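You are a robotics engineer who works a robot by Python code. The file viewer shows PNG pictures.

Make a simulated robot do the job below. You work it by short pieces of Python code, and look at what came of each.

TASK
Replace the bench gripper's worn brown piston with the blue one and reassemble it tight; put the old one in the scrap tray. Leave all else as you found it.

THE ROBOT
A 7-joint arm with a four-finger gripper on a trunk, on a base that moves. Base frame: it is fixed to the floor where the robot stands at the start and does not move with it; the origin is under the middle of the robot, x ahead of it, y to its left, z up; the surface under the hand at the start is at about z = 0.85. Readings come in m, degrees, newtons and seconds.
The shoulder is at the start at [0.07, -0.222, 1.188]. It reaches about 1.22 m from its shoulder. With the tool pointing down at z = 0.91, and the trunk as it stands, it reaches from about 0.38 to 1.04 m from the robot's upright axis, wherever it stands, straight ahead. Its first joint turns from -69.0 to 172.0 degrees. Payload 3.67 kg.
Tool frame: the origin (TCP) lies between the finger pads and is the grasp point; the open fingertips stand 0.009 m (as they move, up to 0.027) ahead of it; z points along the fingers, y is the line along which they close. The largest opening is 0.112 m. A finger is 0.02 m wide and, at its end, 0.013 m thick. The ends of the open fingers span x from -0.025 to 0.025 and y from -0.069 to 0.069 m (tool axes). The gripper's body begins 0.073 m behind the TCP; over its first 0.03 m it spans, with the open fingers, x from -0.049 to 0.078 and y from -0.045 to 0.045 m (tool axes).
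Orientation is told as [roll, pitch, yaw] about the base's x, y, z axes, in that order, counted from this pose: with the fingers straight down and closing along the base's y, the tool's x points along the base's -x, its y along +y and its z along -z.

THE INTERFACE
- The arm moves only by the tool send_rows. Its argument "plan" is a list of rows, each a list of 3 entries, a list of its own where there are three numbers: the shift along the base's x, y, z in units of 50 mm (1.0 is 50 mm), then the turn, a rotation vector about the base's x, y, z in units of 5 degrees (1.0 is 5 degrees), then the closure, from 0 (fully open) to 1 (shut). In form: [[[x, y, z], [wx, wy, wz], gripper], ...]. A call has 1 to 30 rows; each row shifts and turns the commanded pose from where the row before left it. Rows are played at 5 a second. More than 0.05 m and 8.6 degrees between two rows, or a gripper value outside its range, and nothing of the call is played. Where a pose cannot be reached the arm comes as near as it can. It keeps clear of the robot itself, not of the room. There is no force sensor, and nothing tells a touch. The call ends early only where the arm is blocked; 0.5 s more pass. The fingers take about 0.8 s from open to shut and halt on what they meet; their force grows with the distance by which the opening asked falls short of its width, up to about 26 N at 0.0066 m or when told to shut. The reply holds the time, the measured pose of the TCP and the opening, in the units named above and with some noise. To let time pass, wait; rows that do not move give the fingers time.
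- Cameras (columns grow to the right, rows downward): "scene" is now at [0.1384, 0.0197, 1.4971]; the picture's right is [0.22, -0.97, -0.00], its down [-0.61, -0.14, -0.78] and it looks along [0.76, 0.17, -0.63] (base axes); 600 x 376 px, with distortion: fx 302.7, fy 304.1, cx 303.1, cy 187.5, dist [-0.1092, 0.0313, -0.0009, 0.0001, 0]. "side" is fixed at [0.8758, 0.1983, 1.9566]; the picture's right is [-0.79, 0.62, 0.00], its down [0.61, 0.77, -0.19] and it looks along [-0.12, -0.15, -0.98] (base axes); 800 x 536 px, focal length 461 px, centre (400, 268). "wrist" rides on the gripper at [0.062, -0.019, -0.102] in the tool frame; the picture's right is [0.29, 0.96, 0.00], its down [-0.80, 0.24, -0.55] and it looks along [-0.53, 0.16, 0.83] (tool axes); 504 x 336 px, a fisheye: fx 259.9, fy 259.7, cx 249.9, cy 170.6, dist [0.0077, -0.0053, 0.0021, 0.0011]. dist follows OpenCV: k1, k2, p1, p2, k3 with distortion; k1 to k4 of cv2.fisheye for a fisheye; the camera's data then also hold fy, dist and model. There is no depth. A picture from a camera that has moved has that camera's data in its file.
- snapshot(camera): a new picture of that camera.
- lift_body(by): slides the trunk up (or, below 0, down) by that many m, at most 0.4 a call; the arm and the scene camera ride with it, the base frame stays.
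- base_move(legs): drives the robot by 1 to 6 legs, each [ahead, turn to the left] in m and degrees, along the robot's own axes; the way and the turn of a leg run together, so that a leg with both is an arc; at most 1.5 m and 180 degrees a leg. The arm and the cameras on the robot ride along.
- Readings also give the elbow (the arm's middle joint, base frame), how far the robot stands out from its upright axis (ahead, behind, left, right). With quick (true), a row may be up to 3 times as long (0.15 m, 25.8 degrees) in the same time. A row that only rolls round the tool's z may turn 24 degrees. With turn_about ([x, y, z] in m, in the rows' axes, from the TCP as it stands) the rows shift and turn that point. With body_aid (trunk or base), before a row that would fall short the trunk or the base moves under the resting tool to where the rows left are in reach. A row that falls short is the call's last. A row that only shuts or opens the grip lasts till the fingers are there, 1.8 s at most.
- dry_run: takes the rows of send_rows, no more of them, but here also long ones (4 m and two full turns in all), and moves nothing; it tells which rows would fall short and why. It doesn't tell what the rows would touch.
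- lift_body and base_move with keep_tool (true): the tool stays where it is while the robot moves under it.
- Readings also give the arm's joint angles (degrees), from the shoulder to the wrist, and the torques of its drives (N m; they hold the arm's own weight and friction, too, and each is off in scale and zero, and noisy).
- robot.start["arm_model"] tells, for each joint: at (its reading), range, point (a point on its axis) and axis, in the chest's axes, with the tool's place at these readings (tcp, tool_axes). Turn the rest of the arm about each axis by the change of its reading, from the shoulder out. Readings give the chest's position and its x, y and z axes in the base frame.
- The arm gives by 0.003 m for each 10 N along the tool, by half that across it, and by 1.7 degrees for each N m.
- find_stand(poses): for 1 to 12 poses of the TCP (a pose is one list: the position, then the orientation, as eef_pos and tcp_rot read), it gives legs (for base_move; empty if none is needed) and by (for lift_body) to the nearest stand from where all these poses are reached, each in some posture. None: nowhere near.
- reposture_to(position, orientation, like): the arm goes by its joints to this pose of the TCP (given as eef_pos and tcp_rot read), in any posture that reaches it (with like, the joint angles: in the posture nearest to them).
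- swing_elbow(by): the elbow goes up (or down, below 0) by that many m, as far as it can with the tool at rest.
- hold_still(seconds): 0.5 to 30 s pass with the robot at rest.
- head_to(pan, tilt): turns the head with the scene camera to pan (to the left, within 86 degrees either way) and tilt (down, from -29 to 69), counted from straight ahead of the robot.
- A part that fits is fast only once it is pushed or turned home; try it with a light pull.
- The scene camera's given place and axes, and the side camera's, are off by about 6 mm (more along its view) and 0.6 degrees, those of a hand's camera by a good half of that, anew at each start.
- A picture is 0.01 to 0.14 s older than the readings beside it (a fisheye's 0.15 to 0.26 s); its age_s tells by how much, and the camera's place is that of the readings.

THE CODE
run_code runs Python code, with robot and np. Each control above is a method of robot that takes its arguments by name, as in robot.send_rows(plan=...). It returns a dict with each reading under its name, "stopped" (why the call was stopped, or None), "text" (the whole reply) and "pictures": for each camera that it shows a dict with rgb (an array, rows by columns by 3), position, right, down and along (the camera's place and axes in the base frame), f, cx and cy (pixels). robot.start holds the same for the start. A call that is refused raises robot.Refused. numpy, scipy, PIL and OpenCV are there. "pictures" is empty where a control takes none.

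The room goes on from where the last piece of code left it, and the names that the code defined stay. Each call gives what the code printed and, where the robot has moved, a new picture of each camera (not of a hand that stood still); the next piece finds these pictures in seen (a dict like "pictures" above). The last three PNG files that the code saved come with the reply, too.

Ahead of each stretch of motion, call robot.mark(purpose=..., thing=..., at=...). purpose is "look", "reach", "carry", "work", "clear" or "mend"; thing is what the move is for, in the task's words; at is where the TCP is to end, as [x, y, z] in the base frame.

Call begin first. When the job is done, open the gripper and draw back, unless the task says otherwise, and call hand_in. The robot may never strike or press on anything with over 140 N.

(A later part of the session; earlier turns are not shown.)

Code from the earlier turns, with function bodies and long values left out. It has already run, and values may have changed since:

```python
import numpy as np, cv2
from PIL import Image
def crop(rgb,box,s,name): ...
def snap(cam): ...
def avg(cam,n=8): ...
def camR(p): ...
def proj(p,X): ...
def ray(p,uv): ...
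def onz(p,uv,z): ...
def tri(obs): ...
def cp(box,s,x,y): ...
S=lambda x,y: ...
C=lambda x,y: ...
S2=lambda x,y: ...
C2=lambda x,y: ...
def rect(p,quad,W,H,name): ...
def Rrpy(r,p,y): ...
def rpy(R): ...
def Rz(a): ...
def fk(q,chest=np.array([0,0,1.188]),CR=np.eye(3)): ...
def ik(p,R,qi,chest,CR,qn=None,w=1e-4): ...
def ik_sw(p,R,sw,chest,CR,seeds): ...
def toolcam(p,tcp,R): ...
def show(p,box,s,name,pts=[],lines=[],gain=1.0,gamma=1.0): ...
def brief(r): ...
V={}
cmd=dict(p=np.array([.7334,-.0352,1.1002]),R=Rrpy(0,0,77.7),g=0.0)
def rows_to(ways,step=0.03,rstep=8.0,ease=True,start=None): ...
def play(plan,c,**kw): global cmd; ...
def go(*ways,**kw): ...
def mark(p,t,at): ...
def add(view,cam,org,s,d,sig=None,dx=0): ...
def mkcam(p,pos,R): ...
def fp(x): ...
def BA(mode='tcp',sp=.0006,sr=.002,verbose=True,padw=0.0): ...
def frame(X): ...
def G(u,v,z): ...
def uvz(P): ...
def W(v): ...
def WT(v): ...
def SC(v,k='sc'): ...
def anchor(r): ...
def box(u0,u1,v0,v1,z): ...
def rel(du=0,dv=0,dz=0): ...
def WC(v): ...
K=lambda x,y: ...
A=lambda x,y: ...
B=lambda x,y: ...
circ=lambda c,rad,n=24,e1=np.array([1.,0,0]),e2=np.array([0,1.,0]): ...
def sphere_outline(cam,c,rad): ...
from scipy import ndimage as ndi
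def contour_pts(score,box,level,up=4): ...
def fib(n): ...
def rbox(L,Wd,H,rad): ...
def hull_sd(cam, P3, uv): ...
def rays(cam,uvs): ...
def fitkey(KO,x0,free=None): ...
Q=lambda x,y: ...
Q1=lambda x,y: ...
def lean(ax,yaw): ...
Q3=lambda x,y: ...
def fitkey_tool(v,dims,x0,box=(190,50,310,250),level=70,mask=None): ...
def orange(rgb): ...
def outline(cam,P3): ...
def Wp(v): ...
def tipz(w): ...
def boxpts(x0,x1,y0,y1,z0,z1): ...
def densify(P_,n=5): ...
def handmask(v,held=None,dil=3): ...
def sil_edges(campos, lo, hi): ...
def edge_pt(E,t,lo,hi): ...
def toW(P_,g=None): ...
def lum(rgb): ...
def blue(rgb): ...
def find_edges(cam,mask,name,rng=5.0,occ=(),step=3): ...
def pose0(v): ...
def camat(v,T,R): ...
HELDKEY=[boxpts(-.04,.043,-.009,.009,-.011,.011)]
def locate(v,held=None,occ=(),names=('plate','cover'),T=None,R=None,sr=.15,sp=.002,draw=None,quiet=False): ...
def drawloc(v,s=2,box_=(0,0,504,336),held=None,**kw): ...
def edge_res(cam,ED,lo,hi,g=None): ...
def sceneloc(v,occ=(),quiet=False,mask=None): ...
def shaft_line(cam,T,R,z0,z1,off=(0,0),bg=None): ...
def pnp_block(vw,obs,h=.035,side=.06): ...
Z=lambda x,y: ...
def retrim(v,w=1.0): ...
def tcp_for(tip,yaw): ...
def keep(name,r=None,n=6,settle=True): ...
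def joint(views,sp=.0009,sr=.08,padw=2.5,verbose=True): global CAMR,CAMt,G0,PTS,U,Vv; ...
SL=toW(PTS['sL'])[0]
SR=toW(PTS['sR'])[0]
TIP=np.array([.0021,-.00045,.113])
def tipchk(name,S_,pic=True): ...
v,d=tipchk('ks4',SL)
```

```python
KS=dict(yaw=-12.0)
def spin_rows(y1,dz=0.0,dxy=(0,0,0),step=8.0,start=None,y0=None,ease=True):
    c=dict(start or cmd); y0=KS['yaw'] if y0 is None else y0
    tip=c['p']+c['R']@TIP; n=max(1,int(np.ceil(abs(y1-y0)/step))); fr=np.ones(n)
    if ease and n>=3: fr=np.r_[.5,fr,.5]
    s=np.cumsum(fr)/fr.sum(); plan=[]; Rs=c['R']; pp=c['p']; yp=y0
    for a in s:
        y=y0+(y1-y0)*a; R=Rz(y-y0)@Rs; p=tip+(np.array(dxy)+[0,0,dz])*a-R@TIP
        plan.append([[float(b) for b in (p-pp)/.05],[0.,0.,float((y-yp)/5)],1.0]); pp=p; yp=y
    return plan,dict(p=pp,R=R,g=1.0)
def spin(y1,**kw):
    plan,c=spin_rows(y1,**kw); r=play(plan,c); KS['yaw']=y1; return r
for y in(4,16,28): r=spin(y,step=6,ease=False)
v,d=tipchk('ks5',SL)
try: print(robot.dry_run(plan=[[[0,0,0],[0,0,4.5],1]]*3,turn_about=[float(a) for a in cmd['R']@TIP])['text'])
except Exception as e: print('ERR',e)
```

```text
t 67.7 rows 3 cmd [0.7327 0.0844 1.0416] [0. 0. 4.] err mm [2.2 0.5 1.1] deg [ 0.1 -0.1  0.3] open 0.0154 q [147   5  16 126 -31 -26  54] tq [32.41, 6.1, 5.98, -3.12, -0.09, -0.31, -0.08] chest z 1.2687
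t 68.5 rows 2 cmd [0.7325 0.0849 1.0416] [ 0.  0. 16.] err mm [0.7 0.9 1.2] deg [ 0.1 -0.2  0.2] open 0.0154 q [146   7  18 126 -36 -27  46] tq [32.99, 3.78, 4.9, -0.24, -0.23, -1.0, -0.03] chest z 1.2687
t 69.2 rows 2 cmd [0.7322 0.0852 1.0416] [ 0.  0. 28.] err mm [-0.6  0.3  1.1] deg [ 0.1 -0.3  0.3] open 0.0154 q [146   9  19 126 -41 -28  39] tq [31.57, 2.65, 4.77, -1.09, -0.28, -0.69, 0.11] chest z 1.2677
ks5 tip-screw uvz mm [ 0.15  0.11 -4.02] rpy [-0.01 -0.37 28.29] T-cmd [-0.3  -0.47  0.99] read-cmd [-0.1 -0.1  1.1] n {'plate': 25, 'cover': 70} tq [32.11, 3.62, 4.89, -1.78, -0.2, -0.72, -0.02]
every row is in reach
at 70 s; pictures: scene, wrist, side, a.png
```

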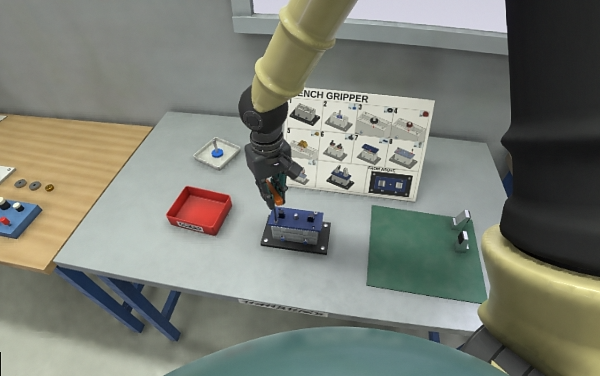

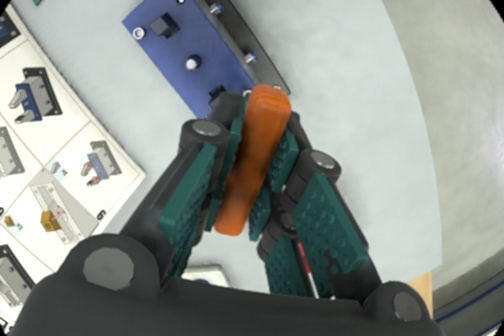

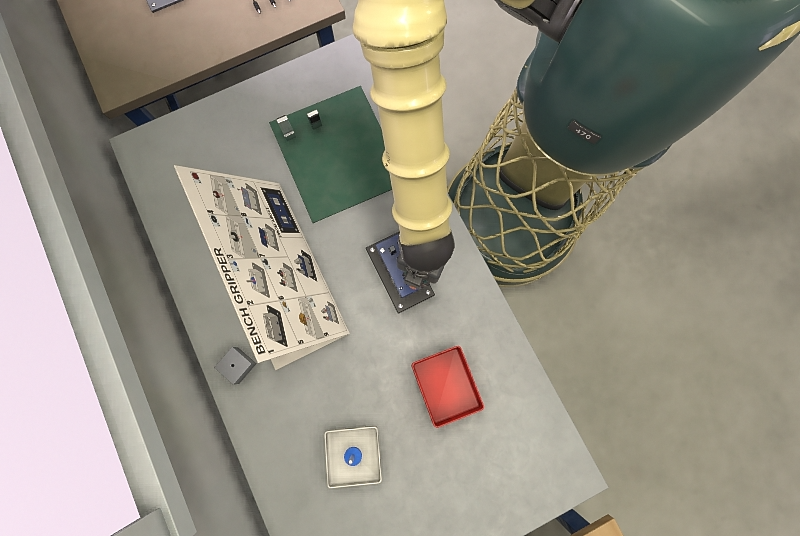

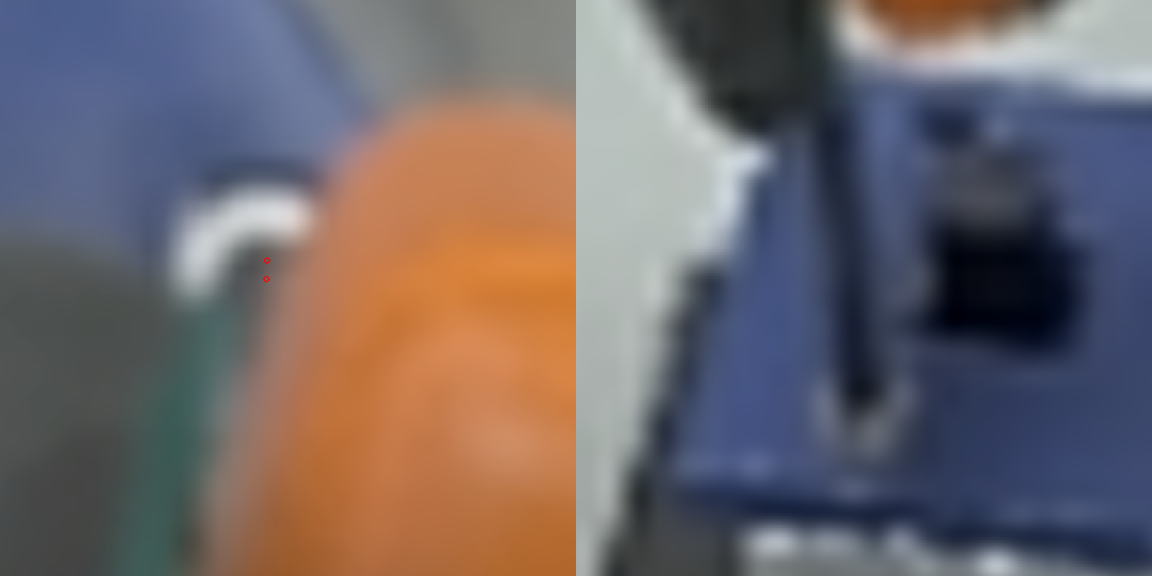

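```python
def spin(y1,dz=0.0,step=18.0,ease=True):
    y0=KS['yaw']; n=max(1,int(np.ceil(abs(y1-y0)/step))); fr=np.ones(n)
    if ease and n>=3: fr=np.r_[.5,fr,.5]
    fr/=fr.sum(); tip=cmd['p']+cmd['R']@TIP; R=Rz(y1-y0)@cmd['R']
    plan=[[[0.,0.,float(dz*f/.05)],[0.,0.,float((y1-y0)*f/5)],1.0] for f in fr]
    r=play(plan,dict(p=tip+[0,0,dz]-R@TIP,R=R,g=1.0),turn_about=[float(a) for a in cmd['R']@TIP]); KS['yaw']=y1; return r
r=spin(128,dz=.0005,step=15)
v,d=tipchk('ks6',SL); print([l for l in r['text'].split('\n') if 'allow' in l])
```

```text
t 71.8 rows 9 cmd [0.729  0.0852 1.0421] [  0.   0. 128.] err mm [ 0.6  1.1 -0.9] deg [ 0.  -0.4  0.3] open 0.0156 q [137  26  34 127 -67 -45 -41] tq [33.91, -2.09, 12.16, 0.11, 0.37, -0.72, 0.0] chest z 1.2681
ks6 tip-screw uvz mm [ 0.04  0.28 -4.58] rpy [ -0.09   0.13 128.29] T-cmd [ 0.05 -0.04 -0.09] read-cmd [ 1.2  0.6 -0.9] n {'plate': 40, 'cover': 91} tq [34.03, -2.46, 11.3, -0.07, -0.03, -0.76, 0.05]
["joints allow a turn about the tool's z of: [250.0, -140.0]"]
at 72 s; pictures: scene, wrist, side, a.png
```

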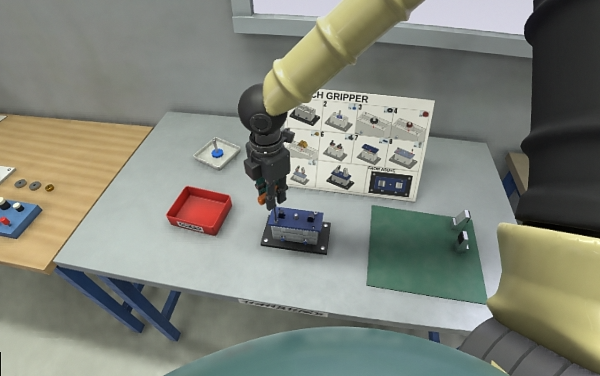

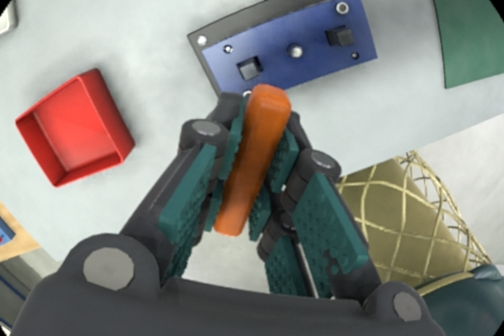

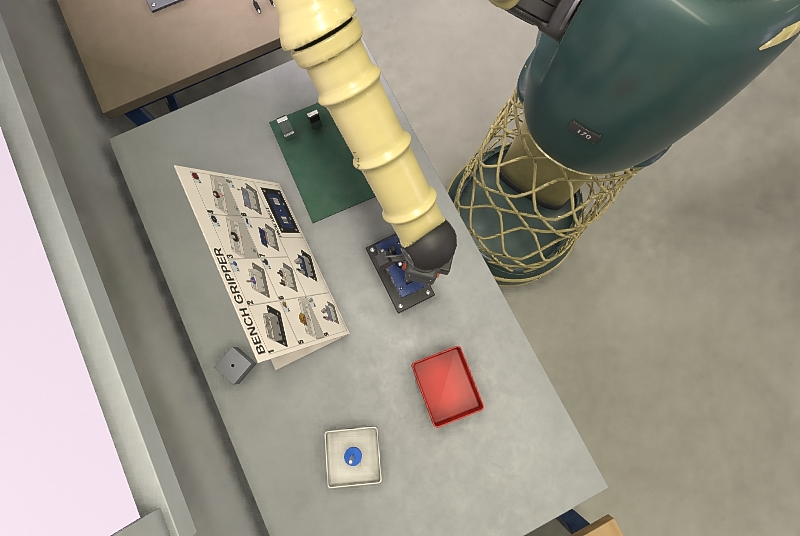

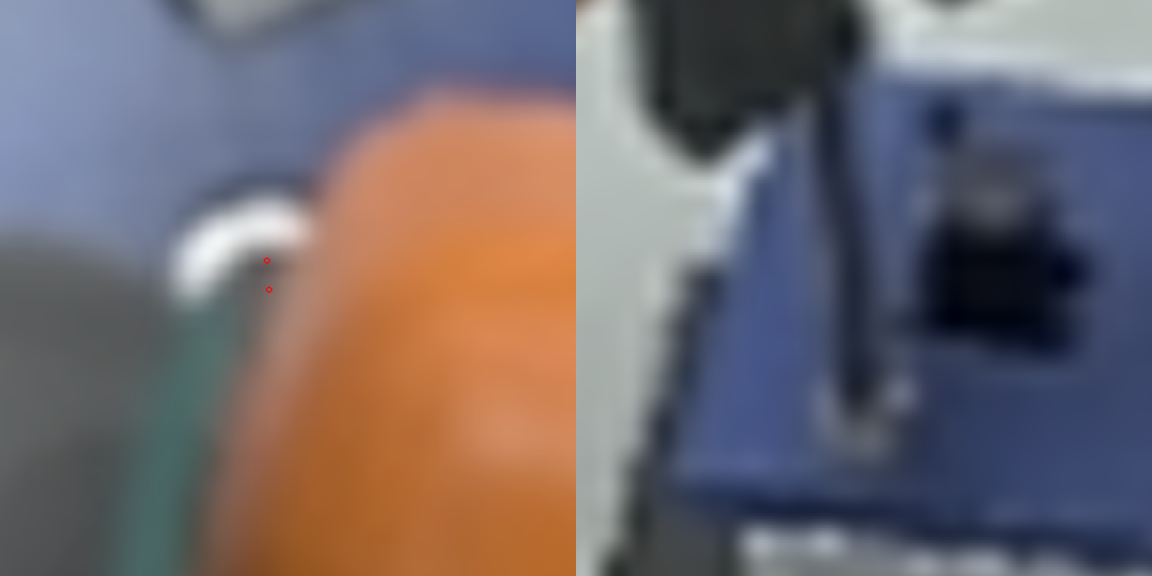

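```python
r=spin(255,dz=-.0008,step=18)
v,d=tipchk('ks7',SL); print([l for l in r['text'].split('\n') if 'allow' in l])
def handle_shift(a,b):
    out=[]
    for bx in[(250,80,296,125),(212,205,256,242)]:
        A_=orange(V[a]['w']['rgb'])[bx[1]:bx[3],bx[0]:bx[2]]>70; B_=orange(V[b]['w']['rgb'])[bx[1]:bx[3],bx[0]:bx[2]]>70
        out.append((int(B_.sum())-int(A_.sum()),np.round(np.array(ndi.center_of_mass(B_))-ndi.center_of_mass(A_),2)))
    return out
for k in('ks1b','ks4','ks5','ks6','ks7'): print(k,handle_shift('ks0',k))
```

```text
t 74.8 rows 10 cmd [0.7305 0.0817 1.0413] [   0.    0. -105.] err mm [1.5 1.4 2.5] deg [0.2 0.  0.4] open 0.0155 q [ 126   37   47  127  -76  -59 -163] tq [35.86, -4.56, 13.28, 1.23, -0.34, -0.52, -0.17] chest z 1.267
ks7 tip-screw uvz mm [ 0.49  0.15 -3.67] rpy [  -0.04    0.04 -104.66] T-cmd [0.41 0.23 1.62] read-cmd [1.6 1.2 2.5] n {'plate': 48, 'cover': 5} tq [33.57, -3.27, 13.52, 1.83, -0.68, -0.65, -0.11]
["joints allow a turn about the tool's z of: [360.0, -10.0]"]
ks1b [(-13, array([0.17, 0.1 ])), (-13, array([-0.04, -0.16]))]
ks4 [(-9, array([0.16, 0.12])), (-13, array([-0.05, -0.17]))]
ks5 [(-5, array([0.1 , 0.12])), (-8, array([-0.1 ,  0.09]))]
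ks6 [(-10, array([0.08, 0.06])), (14, array([0.24, 0.14]))]
ks7 [(-25, array([0.27, 0.02])), (9, array([0.1 , 0.12]))]
at 75 s; pictures: scene, wrist, side, a.png
```

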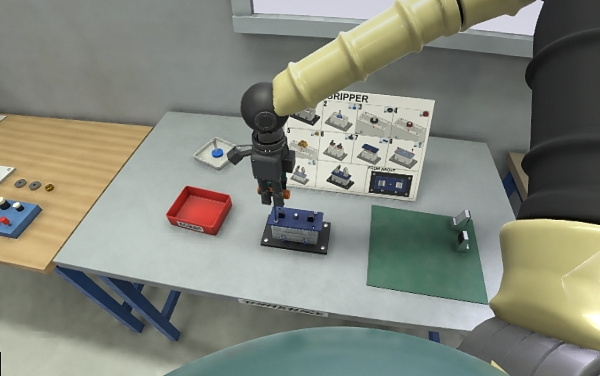

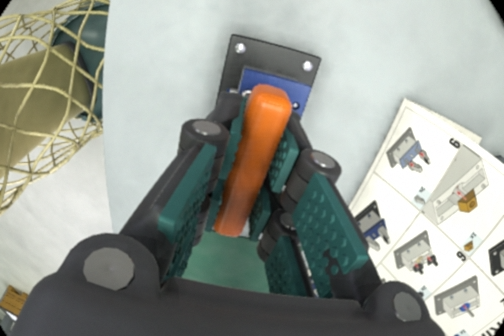

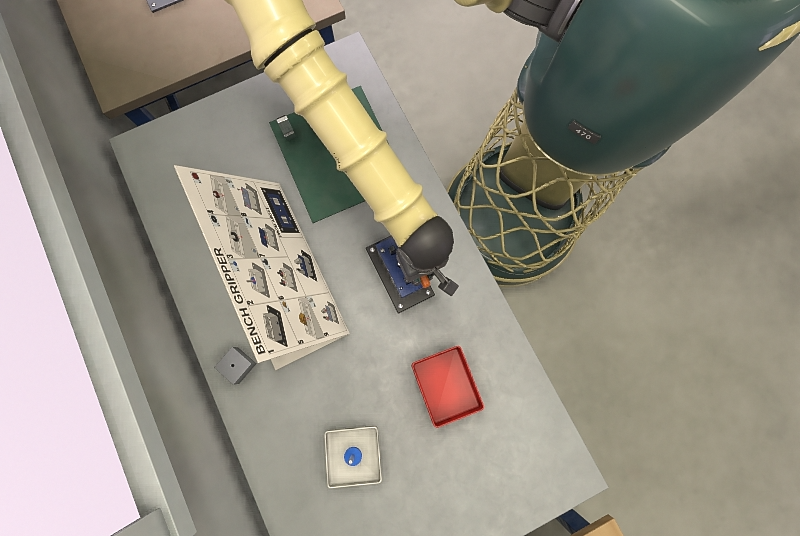

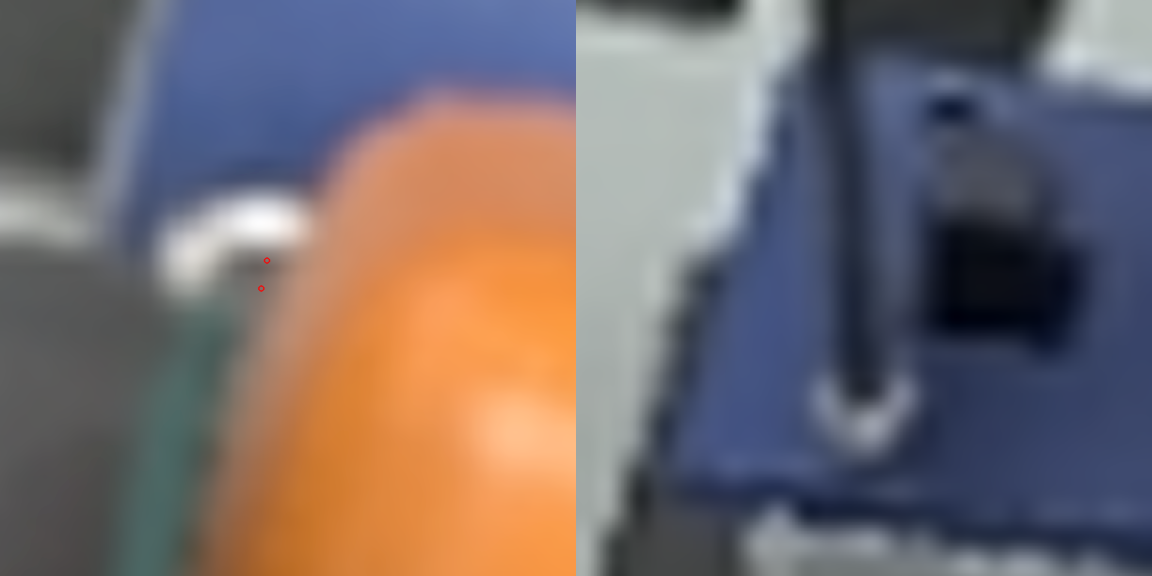

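```python
def vert(dz,step=.003): return go((rel(dz=dz),None,None,step),ease=False)
r=vert(.0095,.004)
v,d=tipchk('ks8',SL); Image.open('a.png').save('b.png')
r=spin(-108,step=23)
v,d=tipchk('ks9',SL); print([l for l in r['text'].split('\n') if 'allow' in l])
```

```text
t 76.2 rows 3 cmd [0.7305 0.0817 1.0508] [   0.    0. -105.] err mm [2.2 1.  0. ] deg [0.  0.1 0.1] open 0.0155 q [ 127   37   47  127  -75  -60 -163] tq [36.51, -4.15, 15.08, -1.06, -0.37, -0.58, -0.04] chest z 1.267
ks8 tip-screw uvz mm [0.64 0.33 3.37] rpy [  -0.03   -0.01 -104.97] T-cmd [ 0.66  0.39 -0.83] read-cmd [1.4 1.9 0. ] n {'plate': 46, 'cover': 6} tq [36.67, -3.03, 16.01, 0.49, 0.04, -0.59, -0.16]
t 80.8 rows 18 cmd [0.7304 0.0817 1.0508] [   0.    0. -108.] err mm [ 0.9 -0.1 -0.5] deg [ 0.2 -0.3  0.3] open 0.0158 q [151 -13   6 127  20 -24 118] tq [31.49, 13.34, -1.16, -4.35, -0.56, -0.67, -0.14] chest z 1.2669
ks9 tip-screw uvz mm [0.09 1.29 3.61] rpy [   0.17    0.08 -107.63] T-cmd [-0.02  0.96 -0.59] read-cmd [ 0.3  1.  -0.4] n {'plate': 46, 'cover': 7} tq [32.23, 13.28, -2.43, -3.23, -0.44, -0.34, 0.03]
["joints allow a turn about the tool's z of: [0.0, -360.0]"]
at 81 s; pictures: scene, wrist, side, b.png, a.png
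```

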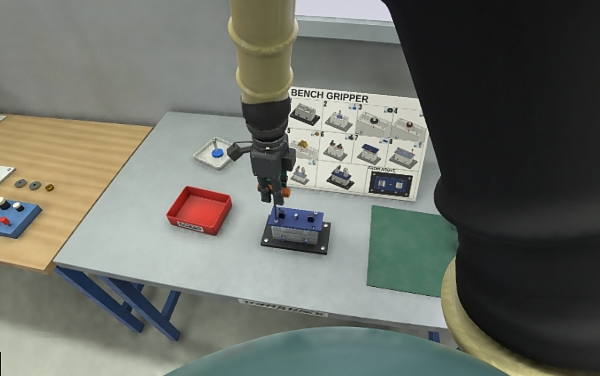

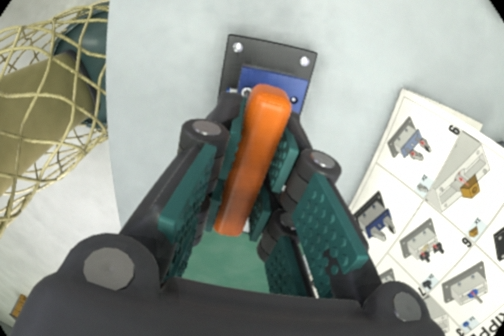

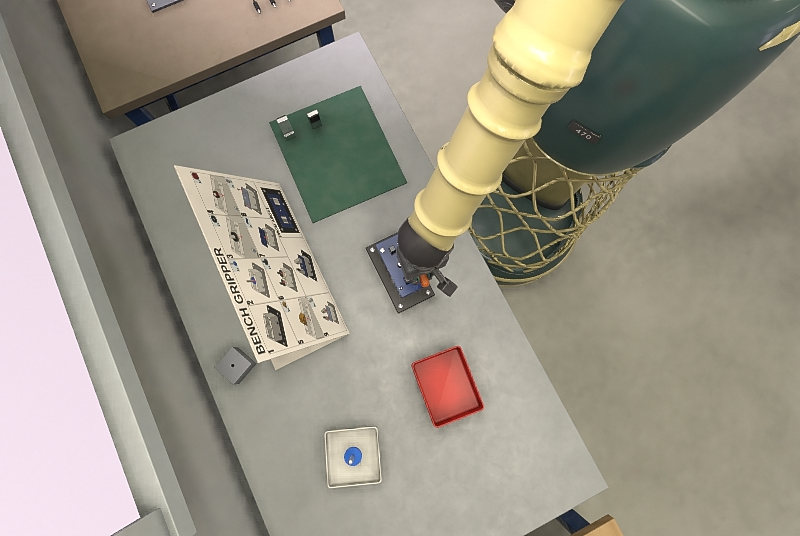

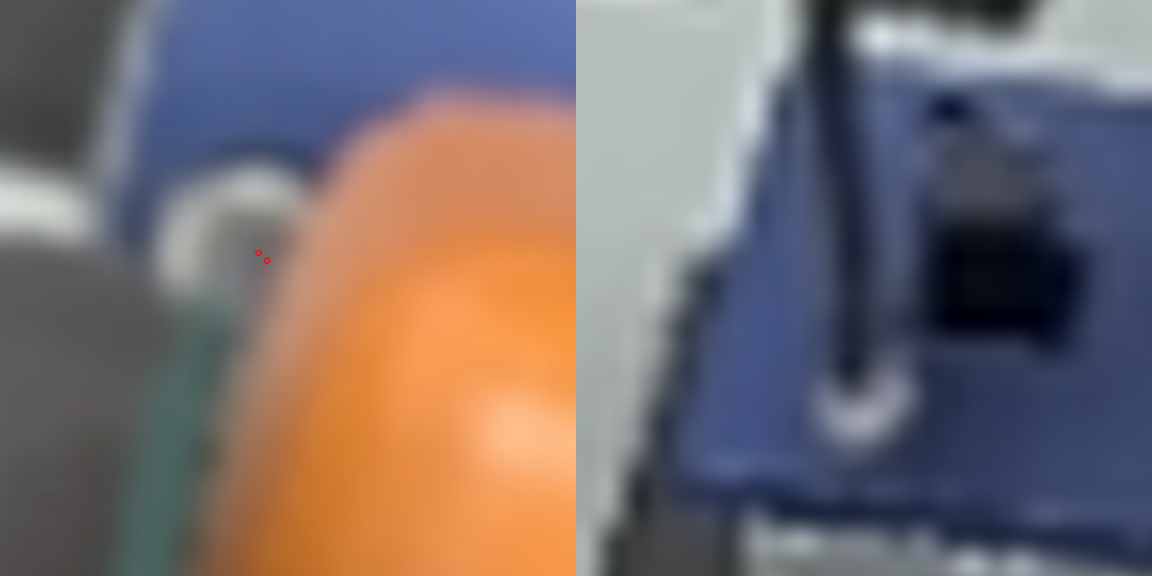

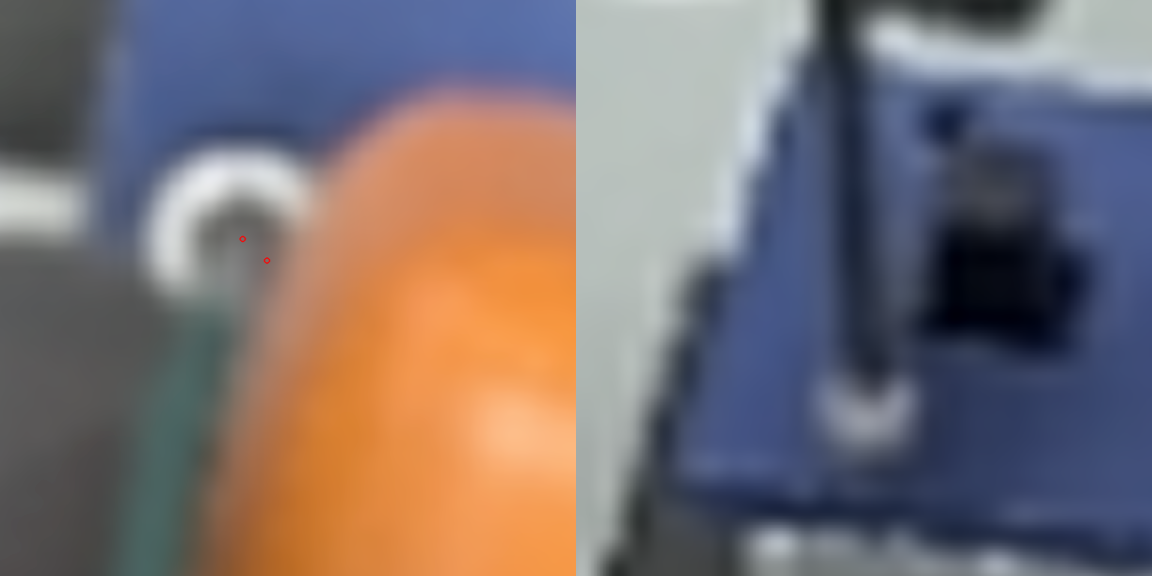

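```python
r=go((rel(-d[0],-d[1],-.0015),None,None,.003),(rel(-d[0],-d[1],-.0048-d[2]),None,None,.0025),ease=False)
v,d=tipchk('ks10',SL); Image.open('a.png').save('b.png')
```

```text
t 82.3 rows 4 cmd [0.7291 0.0819 1.0423] [   0.    0. -108.] err mm [-0.5  0.6  1.4] deg [ 0.2 -0.5  0.5] open 0.0152 q [151 -12   6 127  21 -23 118] tq [30.3, 11.17, -2.39, -1.97, -0.44, -0.82, -0.04] chest z 1.267
ks10 tip-screw uvz mm [ 0.44 -0.43 -3.85] rpy [   0.54    0.23 -107.58] T-cmd [ 0.19 -0.23  0.35] read-cmd [ 0.4 -1.   1.4] n {'plate': 48, 'cover': 6} tq [29.63, 13.51, -0.55, -2.17, -0.24, -0.85, 0.01]
at 83 s; pictures: scene, wrist, side, a.png, b.png
```

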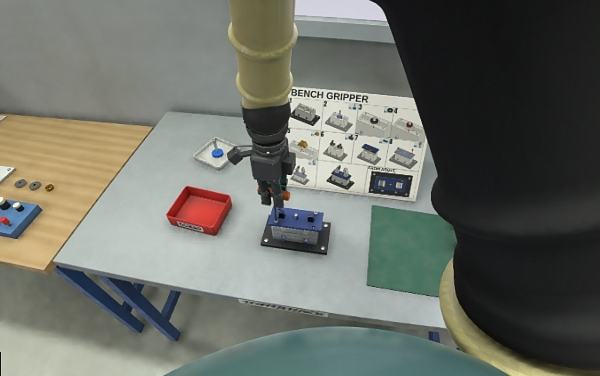

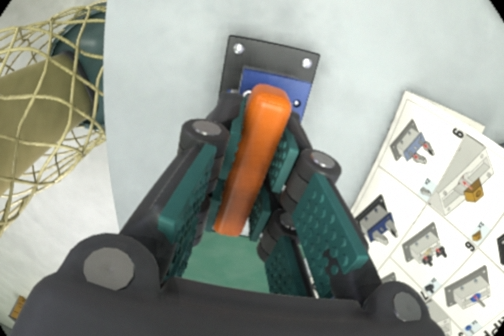

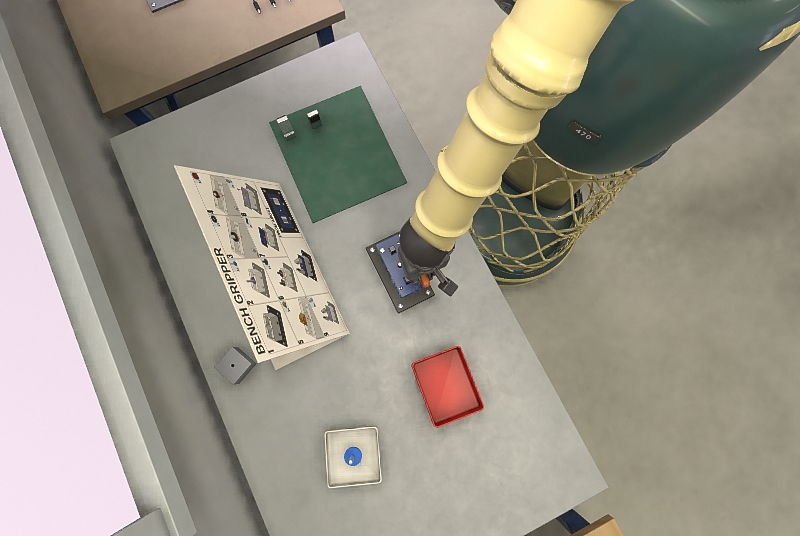

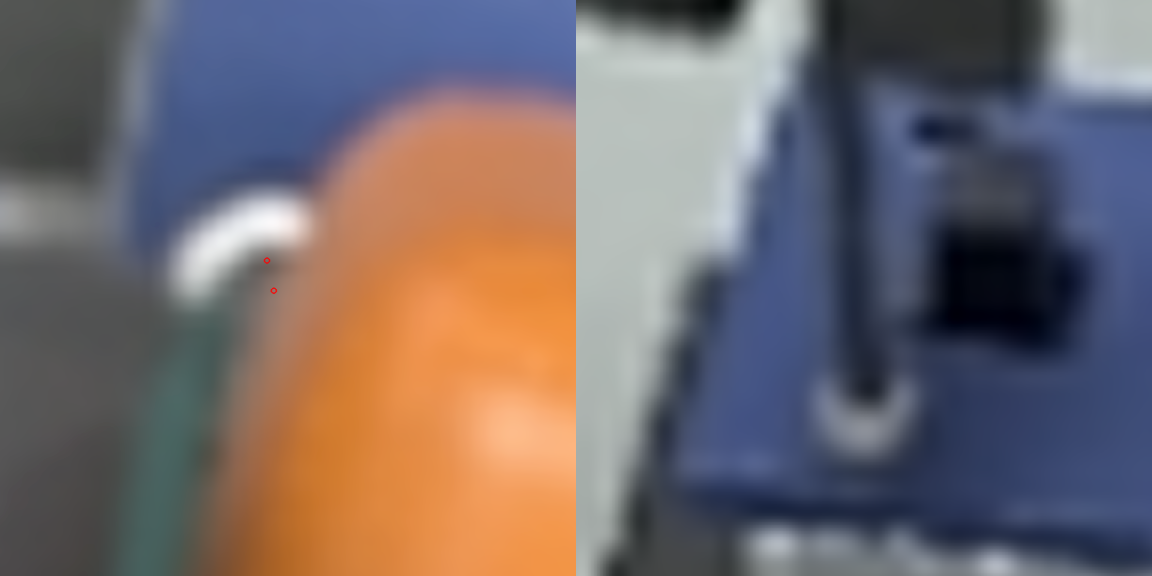

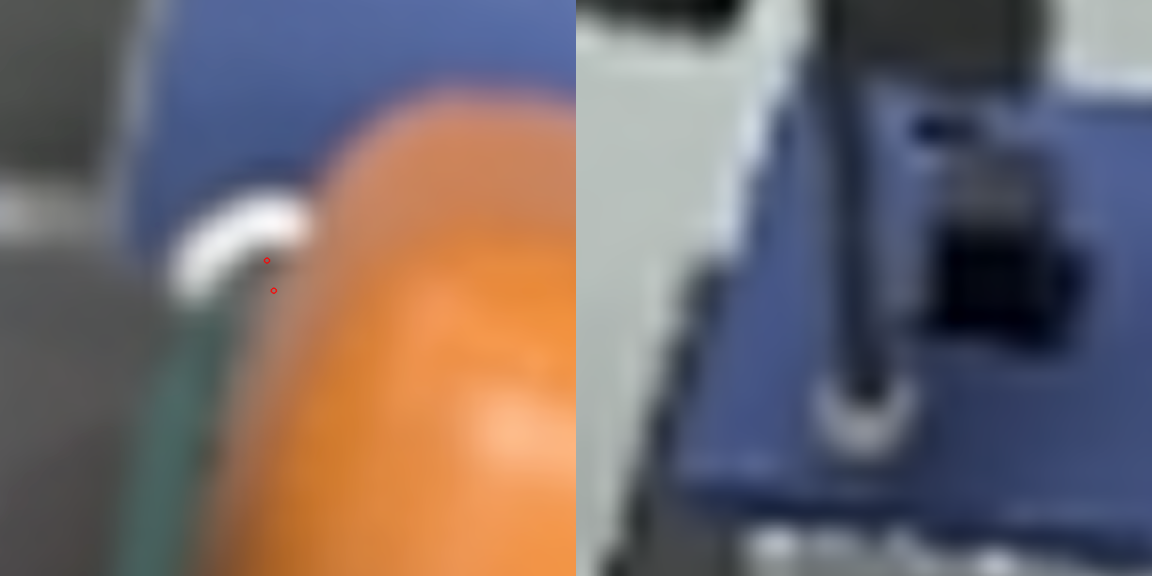

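```python
r=spin(255,dz=.0003,step=20)
v,d=tipchk('ks11',SL); Image.open('a.png').save('b.png')
r=vert(.0095,.004)
v,d=tipchk('ks12',SL)
```

```text
t 87.4 rows 21 cmd [0.7292 0.0819 1.0426] [   0.    0. -105.] err mm [2.  0.6 2.1] deg [ 0.1 -0.2  0.6] open 0.0156 q [ 126   37   47  127  -76  -59 -163] tq [35.43, -2.37, 13.22, 0.66, -0.4, -0.87, 0.13] chest z 1.2684
ks11 tip-screw uvz mm [ 0.64 -0.38 -2.53] rpy [   0.28    0.19 -104.48] T-cmd [0.38 0.36 1.38] read-cmd [0.9 1.6 2.1] n {'plate': 47, 'cover': 4} tq [34.18, -3.49, 12.36, 1.62, -0.33, -0.87, -0.27]
t 89.0 rows 3 cmd [0.7292 0.0819 1.0521] [   0.    0. -105.] err mm [ 0.3 -0.6 -0.1] deg [ 0.  0. -0.] open 0.0156 q [ 127   37   47  127  -75  -60 -163] tq [35.89, -2.32, 15.42, -0.09, -0.38, -0.54, 0.07] chest z 1.2683
ks12 tip-screw uvz mm [-0.41 -0.71  5.12] rpy [   0.08   -0.06 -104.95] T-cmd [-0.2   0.43 -0.47] read-cmd [-0.3  0.3 -0.1] n {'plate': 47, 'cover': 6} tq [37.76, -2.11, 16.24, -1.35, -0.25, -0.39, -0.06]
at 89 s; pictures: scene, wrist, side, b.png, a.png
```

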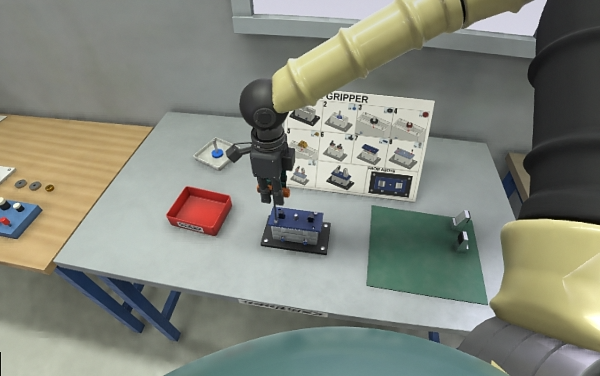

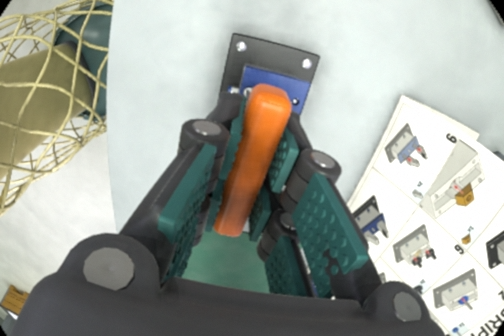

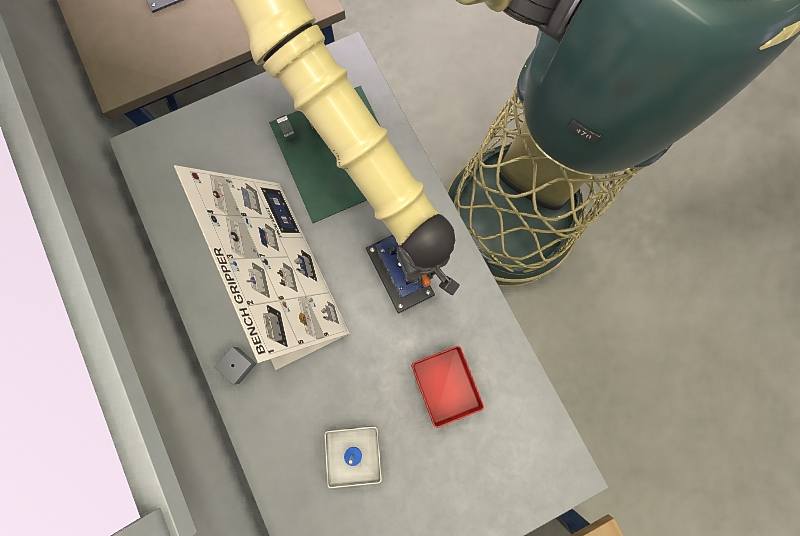

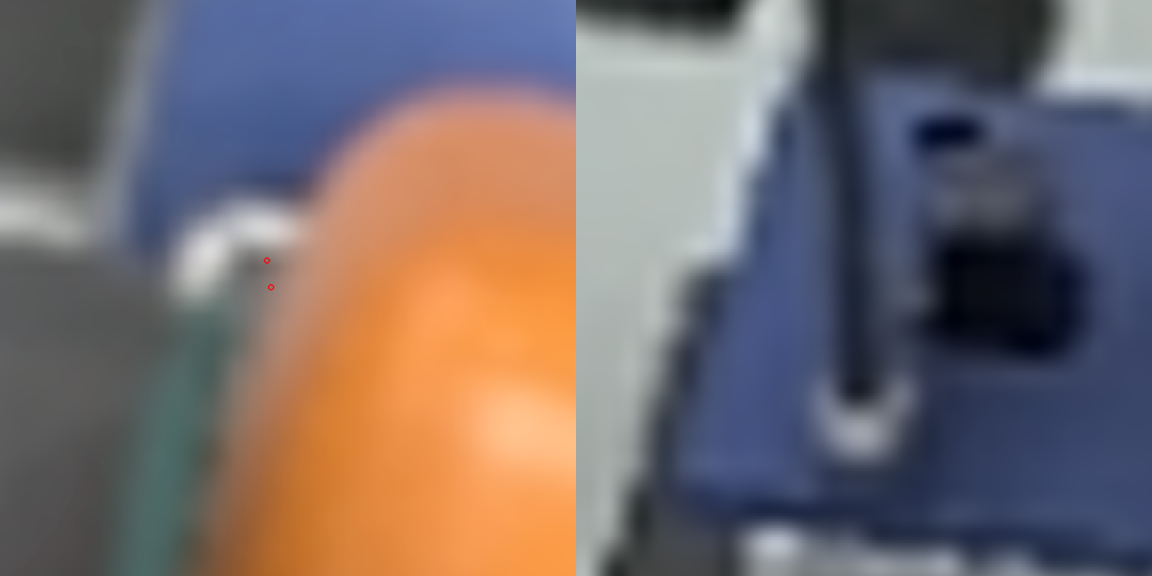

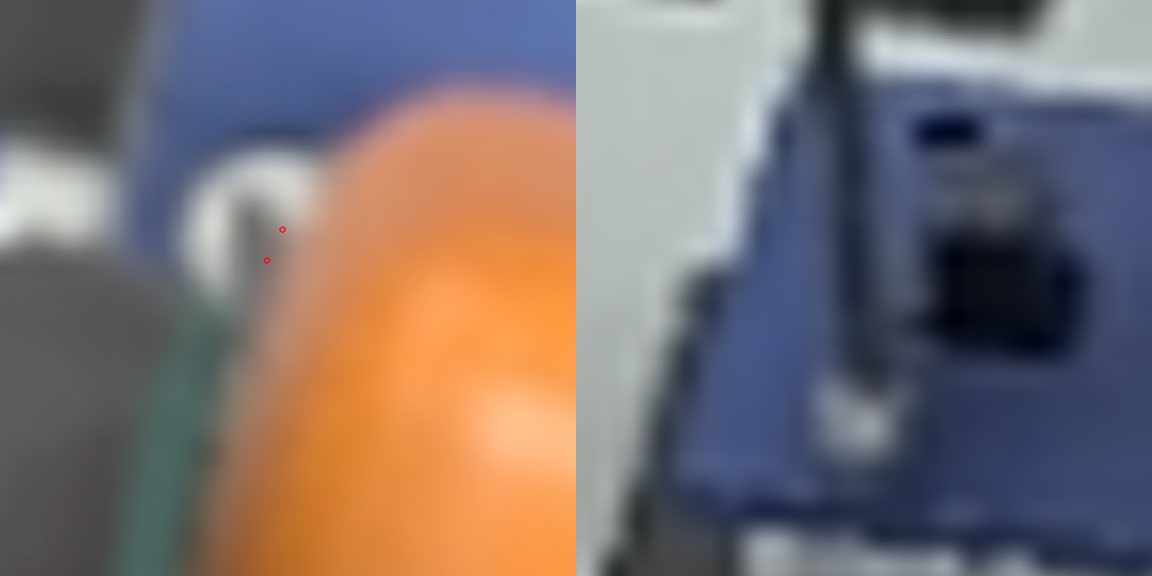

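```python
_play=play
def play(plan,c,quiet=False,**kw):
    global cmd
    if not QUIET: return _play(plan,c,**kw)
    for i in range(0,len(plan),30):
        r=robot.send_rows(plan=plan[i:i+30],**kw)
        if r['stopped'] or 'short' in r['text']: print('!!',r['text']); raise RuntimeError('stopped')
    cmd=c; return r
QUIET=True
NK=[12]
def chk(S_,pic=False):
    NK[0]+=1; v=keep('ks%d'%NK[0]); locate(v,HELDKEY,quiet=True); t=v['T']+v['R']@TIP; d=uvz(t)-uvz(S_)
    print('  ks%d yaw %d tip'%(NK[0],KS['yaw']),np.round(d*1e3,2),'T-cmd',np.round((uvz(v['T'])-uvz(cmd['p']))*1e3,2),'dyaw %.2f'%((rpy(v['R'])[2]-KS['yaw']+180)%360-180),'open',v['r']['opening'],'tq7',v['r']['joint torques'][6],'q7',v['r']['joint angles'][6],{n:len(e) for n,e in v['ED'].items()})
    return v,d
def strip(names,S_,fn='a.png'):
    cols=[]
    for k in names:
        v=V[k]; cam=camat(v,v['T'],v['R']); c_=SC(v); s_=np.round(proj(c_,S_)[0]).astype(int)
        cols.append(np.vstack([show(cam,(232,78,268,114),8,None,gamma=.8),show(c_,(s_[0]-12,s_[1]-16,s_[0]+12,s_[1]+8),12,None)]))
    Image.fromarray(np.hstack(cols)).save(fn)
def stroke_out(S_,floor,y0=-108,y1=255):
    spin(y0,step=23); v,d=chk(S_)
    go((rel(-d[0],-d[1],floor+.0055-d[2]),None,None,.003),(rel(-d[0],-d[1],floor-.0008-d[2]),None,None,.003),ease=False); v,d1=chk(S_)
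    if d1[2]>floor+.0018: print('not seated'); return None
    spin(y1,dz=.0004,step=20); v,d2=chk(S_)
    vert(.009,.004); return d2[2]
fl=-.0025
for i in range(2):
    fl=stroke_out(SL,fl); print('floor',fl)
    if fl is None: break
v,d=chk(SL); strip(['ks%d'%i for i in range(NK[0]-4,NK[0]+1)],SL)
```

```text
ks13 yaw -108 tip [ 0.64 -1.    5.28] T-cmd [ 0.82  0.12 -0.31] dyaw 0.21 open 0.0157 tq7 -0.09 q7 117.5 {'plate': 46, 'cover': 7}
  ks14 yaw -108 tip [ 0.02 -0.42 -3.11] T-cmd [-0.18 -0.63 -0.15] dyaw 0.25 open 0.0151 tq7 -0.08 q7 116.9 {'plate': 47, 'cover': 7}
  ks15 yaw 255 tip [ 1.04  0.2  -1.75] T-cmd [0.26 0.07 0.8 ] dyaw 0.64 open 0.0154 tq7 -0.04 q7 -163.0 {'plate': 47, 'cover': 5}
floor -0.001750403309428994
  ks16 yaw -108 tip [-0.7  -0.1   5.11] T-cmd [ 0.36  0.03 -1.29] dyaw 0.30 open 0.0155 tq7 -0.07 q7 116.0 {'plate': 46, 'cover': 8}
  ks17 yaw -108 tip [ 0.74 -0.03 -1.57] T-cmd [ 0.79  0.01 -0.32] dyaw 0.33 open 0.0155 tq7 0.12 q7 115.8 {'plate': 47, 'cover': 6}
  ks18 yaw 255 tip [ 0.7   0.14 -0.5 ] T-cmd [-0.03  0.1   0.33] dyaw 0.59 open 0.0155 tq7 -0.06 q7 -163.3 {'plate': 47, 'cover': 5}
floor -0.0005044327686029026
  ks19 yaw 255 tip [0.48 0.11 6.77] T-cmd [ 0.05  0.41 -1.39] dyaw 0.13 open 0.0155 tq7 -0.09 q7 -163.2 {'plate': 46, 'cover': 6}
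at 114 s; pictures: scene, wrist, side, a.png
```

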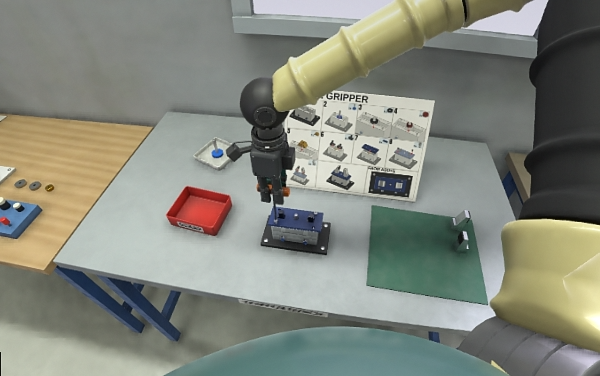

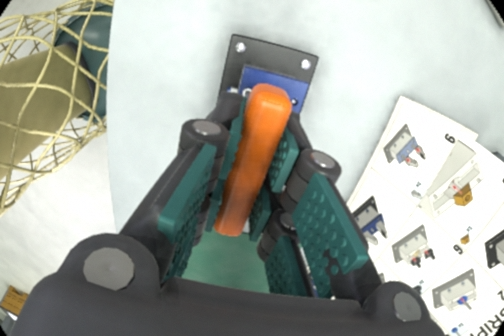

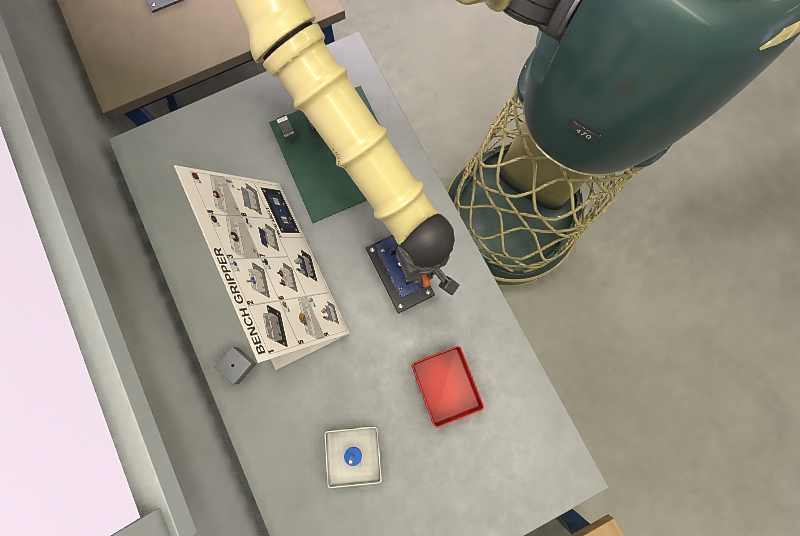

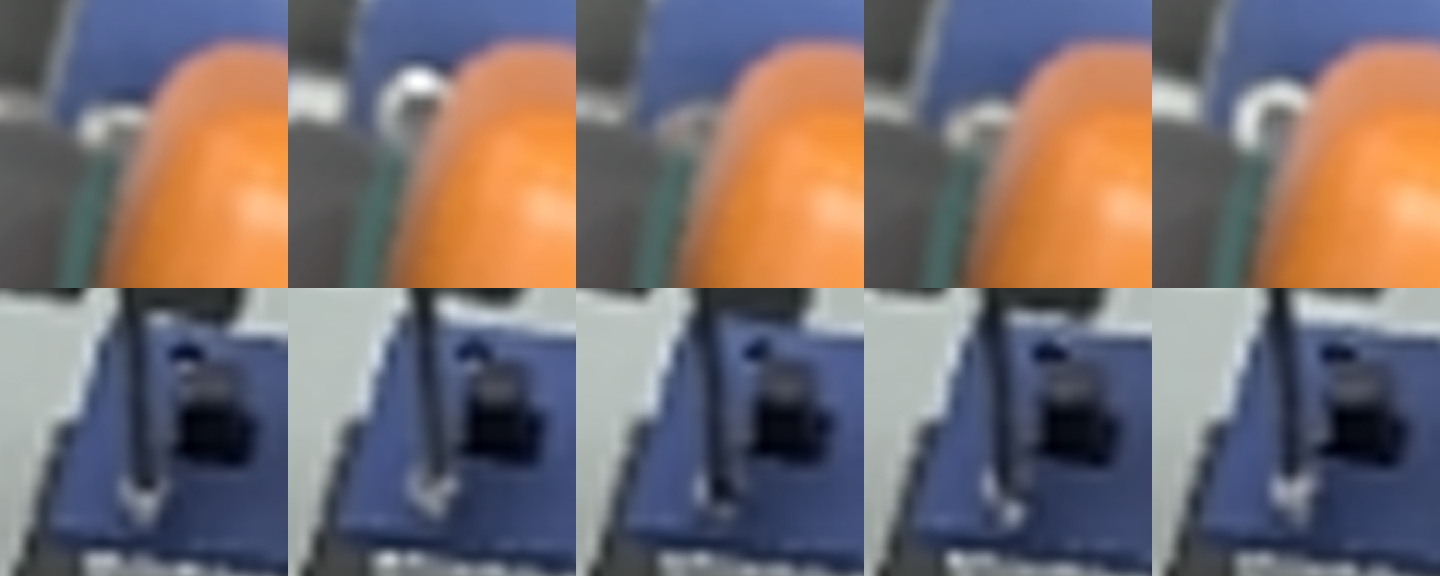

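```python
for i in range(2):
    f2=stroke_out(SL,fl); print('floor',f2)
    if f2 is None: break
    rise=f2-fl; fl=f2
    if rise<.0005: print('stopped rising'); break
v,d=chk(SL); strip(['ks%d'%i for i in range(NK[0]-4,NK[0]+1)],SL)
```

```text
ks20 yaw -108 tip [ 0.14 -0.33  6.93] T-cmd [ 0.27 -0.18 -1.22] dyaw 0.43 open 0.0155 tq7 -0.17 q7 115.6 {'plate': 46, 'cover': 7}
  ks21 yaw -108 tip [ 0.65 -0.02 -0.62] T-cmd [ 0.36 -0.47 -0.54] dyaw 0.48 open 0.0155 tq7 0.0 q7 115.2 {'plate': 47, 'cover': 6}
  ks22 yaw 255 tip [-0.18  0.46 -0.46] T-cmd [ 0.16  0.22 -0.77] dyaw 0.56 open 0.0155 tq7 0.14 q7 -163.3 {'plate': 48, 'cover': 6}
floor -0.00046330493115831484
stopped rising
  ks23 yaw 255 tip [0.51 0.46 7.15] T-cmd [ 1.13  0.03 -2.16] dyaw 0.34 open 0.0155 tq7 -0.26 q7 -163.2 {'plate': 47, 'cover': 6}
at 127 s; pictures: scene, wrist, side, a.png
```

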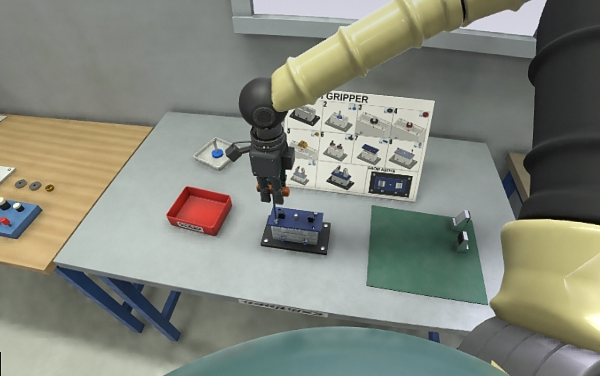

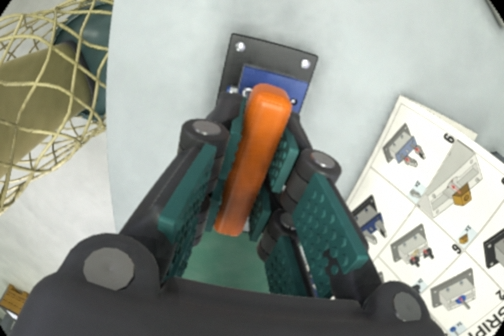

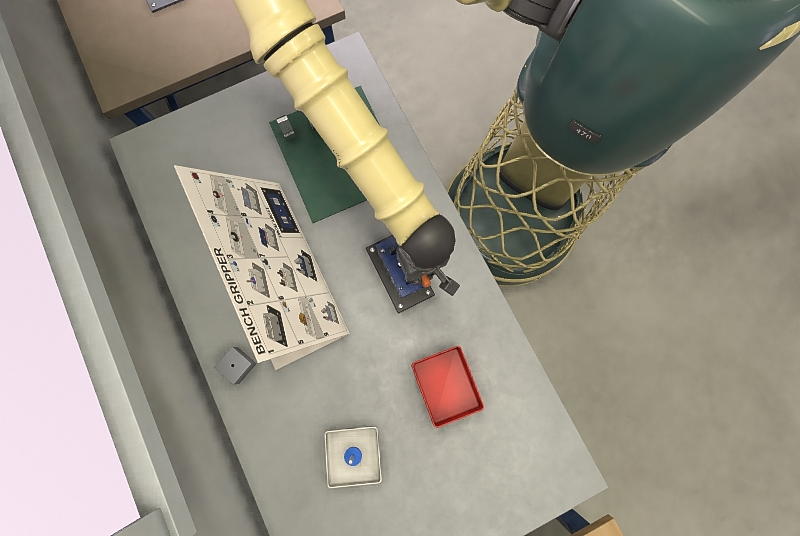

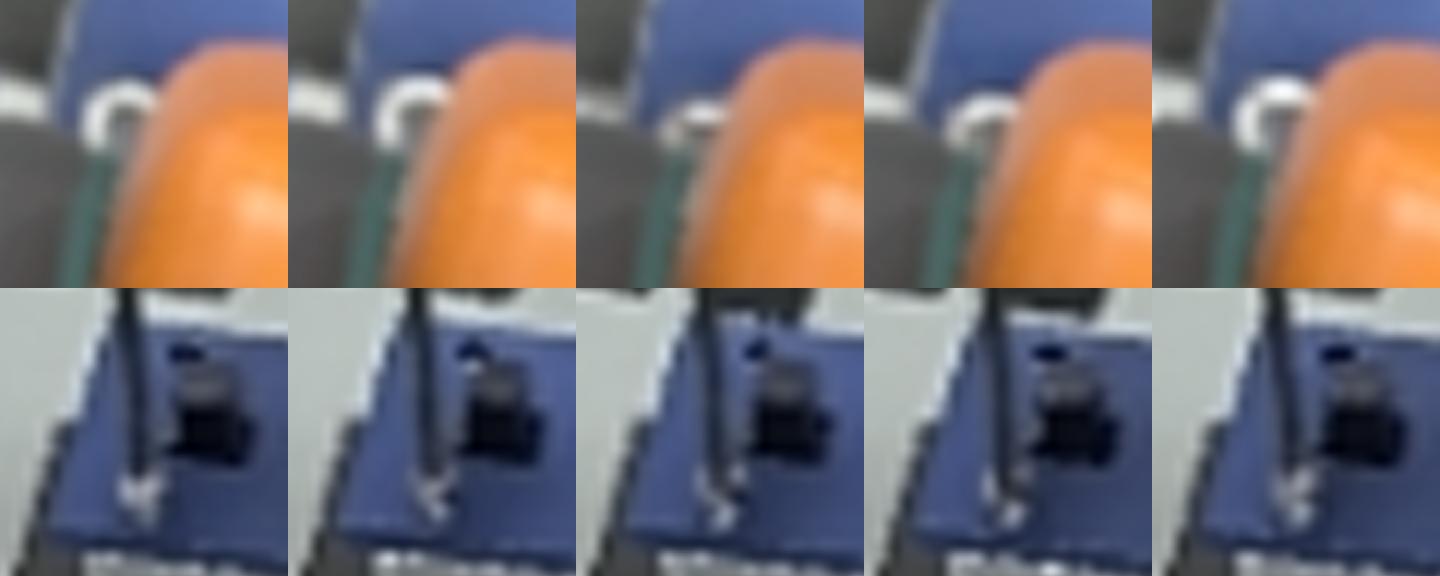

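```python
retrim(V['ks%d'%NK[0]],.7)
def spin_move(y1,tipgoal,arc=0.0,step=23,dry=False):
    y0=KS['yaw']; n=max(4,int(np.ceil(abs(y1-y0)/step))); fr=np.r_[.5,np.ones(n),.5]; fr/=fr.sum(); s=np.r_[0,np.cumsum(fr)]
    tip=cmd['p']+cmd['R']@TIP; e=np.clip((s-.12)/.76,0,1); e=e*e*(3-2*e)
    path=tip+e[:,None]*(np.array(tipgoal)-tip); path[:,2]+=arc*np.minimum(1,np.minimum(s,1-s)/.18)
    plan=[[[float(a) for a in dd/.05],[0.,0.,float((y1-y0)*f/5)],1.0] for dd,f in zip(np.diff(path,axis=0),fr)]
    ta=[float(a) for a in cmd['R']@TIP]
    if dry: return robot.dry_run(plan=plan[:30],turn_about=ta)['text']
    R=Rz(y1-y0)@cmd['R']; r=play(plan,dict(p=np.array(tipgoal)-R@TIP,R=R,g=1.0),turn_about=ta); KS['yaw']=y1; return r
print(spin_move(-108,SR+[0,0,.005],.016,dry=True))
mark('carry','T-handle hex key to the right screw',tcp_for(SR,-108))
try:
    r=spin_move(-108,SR+[0,0,.005],.016)
except robot.Refused as e:
    print('refused',e)
v,d=chk(SR); Image.fromarray(drawloc(v,3,(130,0,380,200),HELDKEY)).save('b.png'); strip(['ks%d'%NK[0]],SR)
```

```text
trim [ 0.18  0.77 -1.51]
every row is in reach
refused row 1 steps farther than a row can; nothing moved
  ks24 yaw 255 tip [ 96.07 -41.45   7.13] T-cmd [ 0.39 -0.14 -0.67] dyaw 0.34 open 0.0155 tq7 -0.23 q7 -163.2 {'plate': 47, 'cover': 6}
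at 128 s; pictures: scene, wrist, side, b.png, a.png
```

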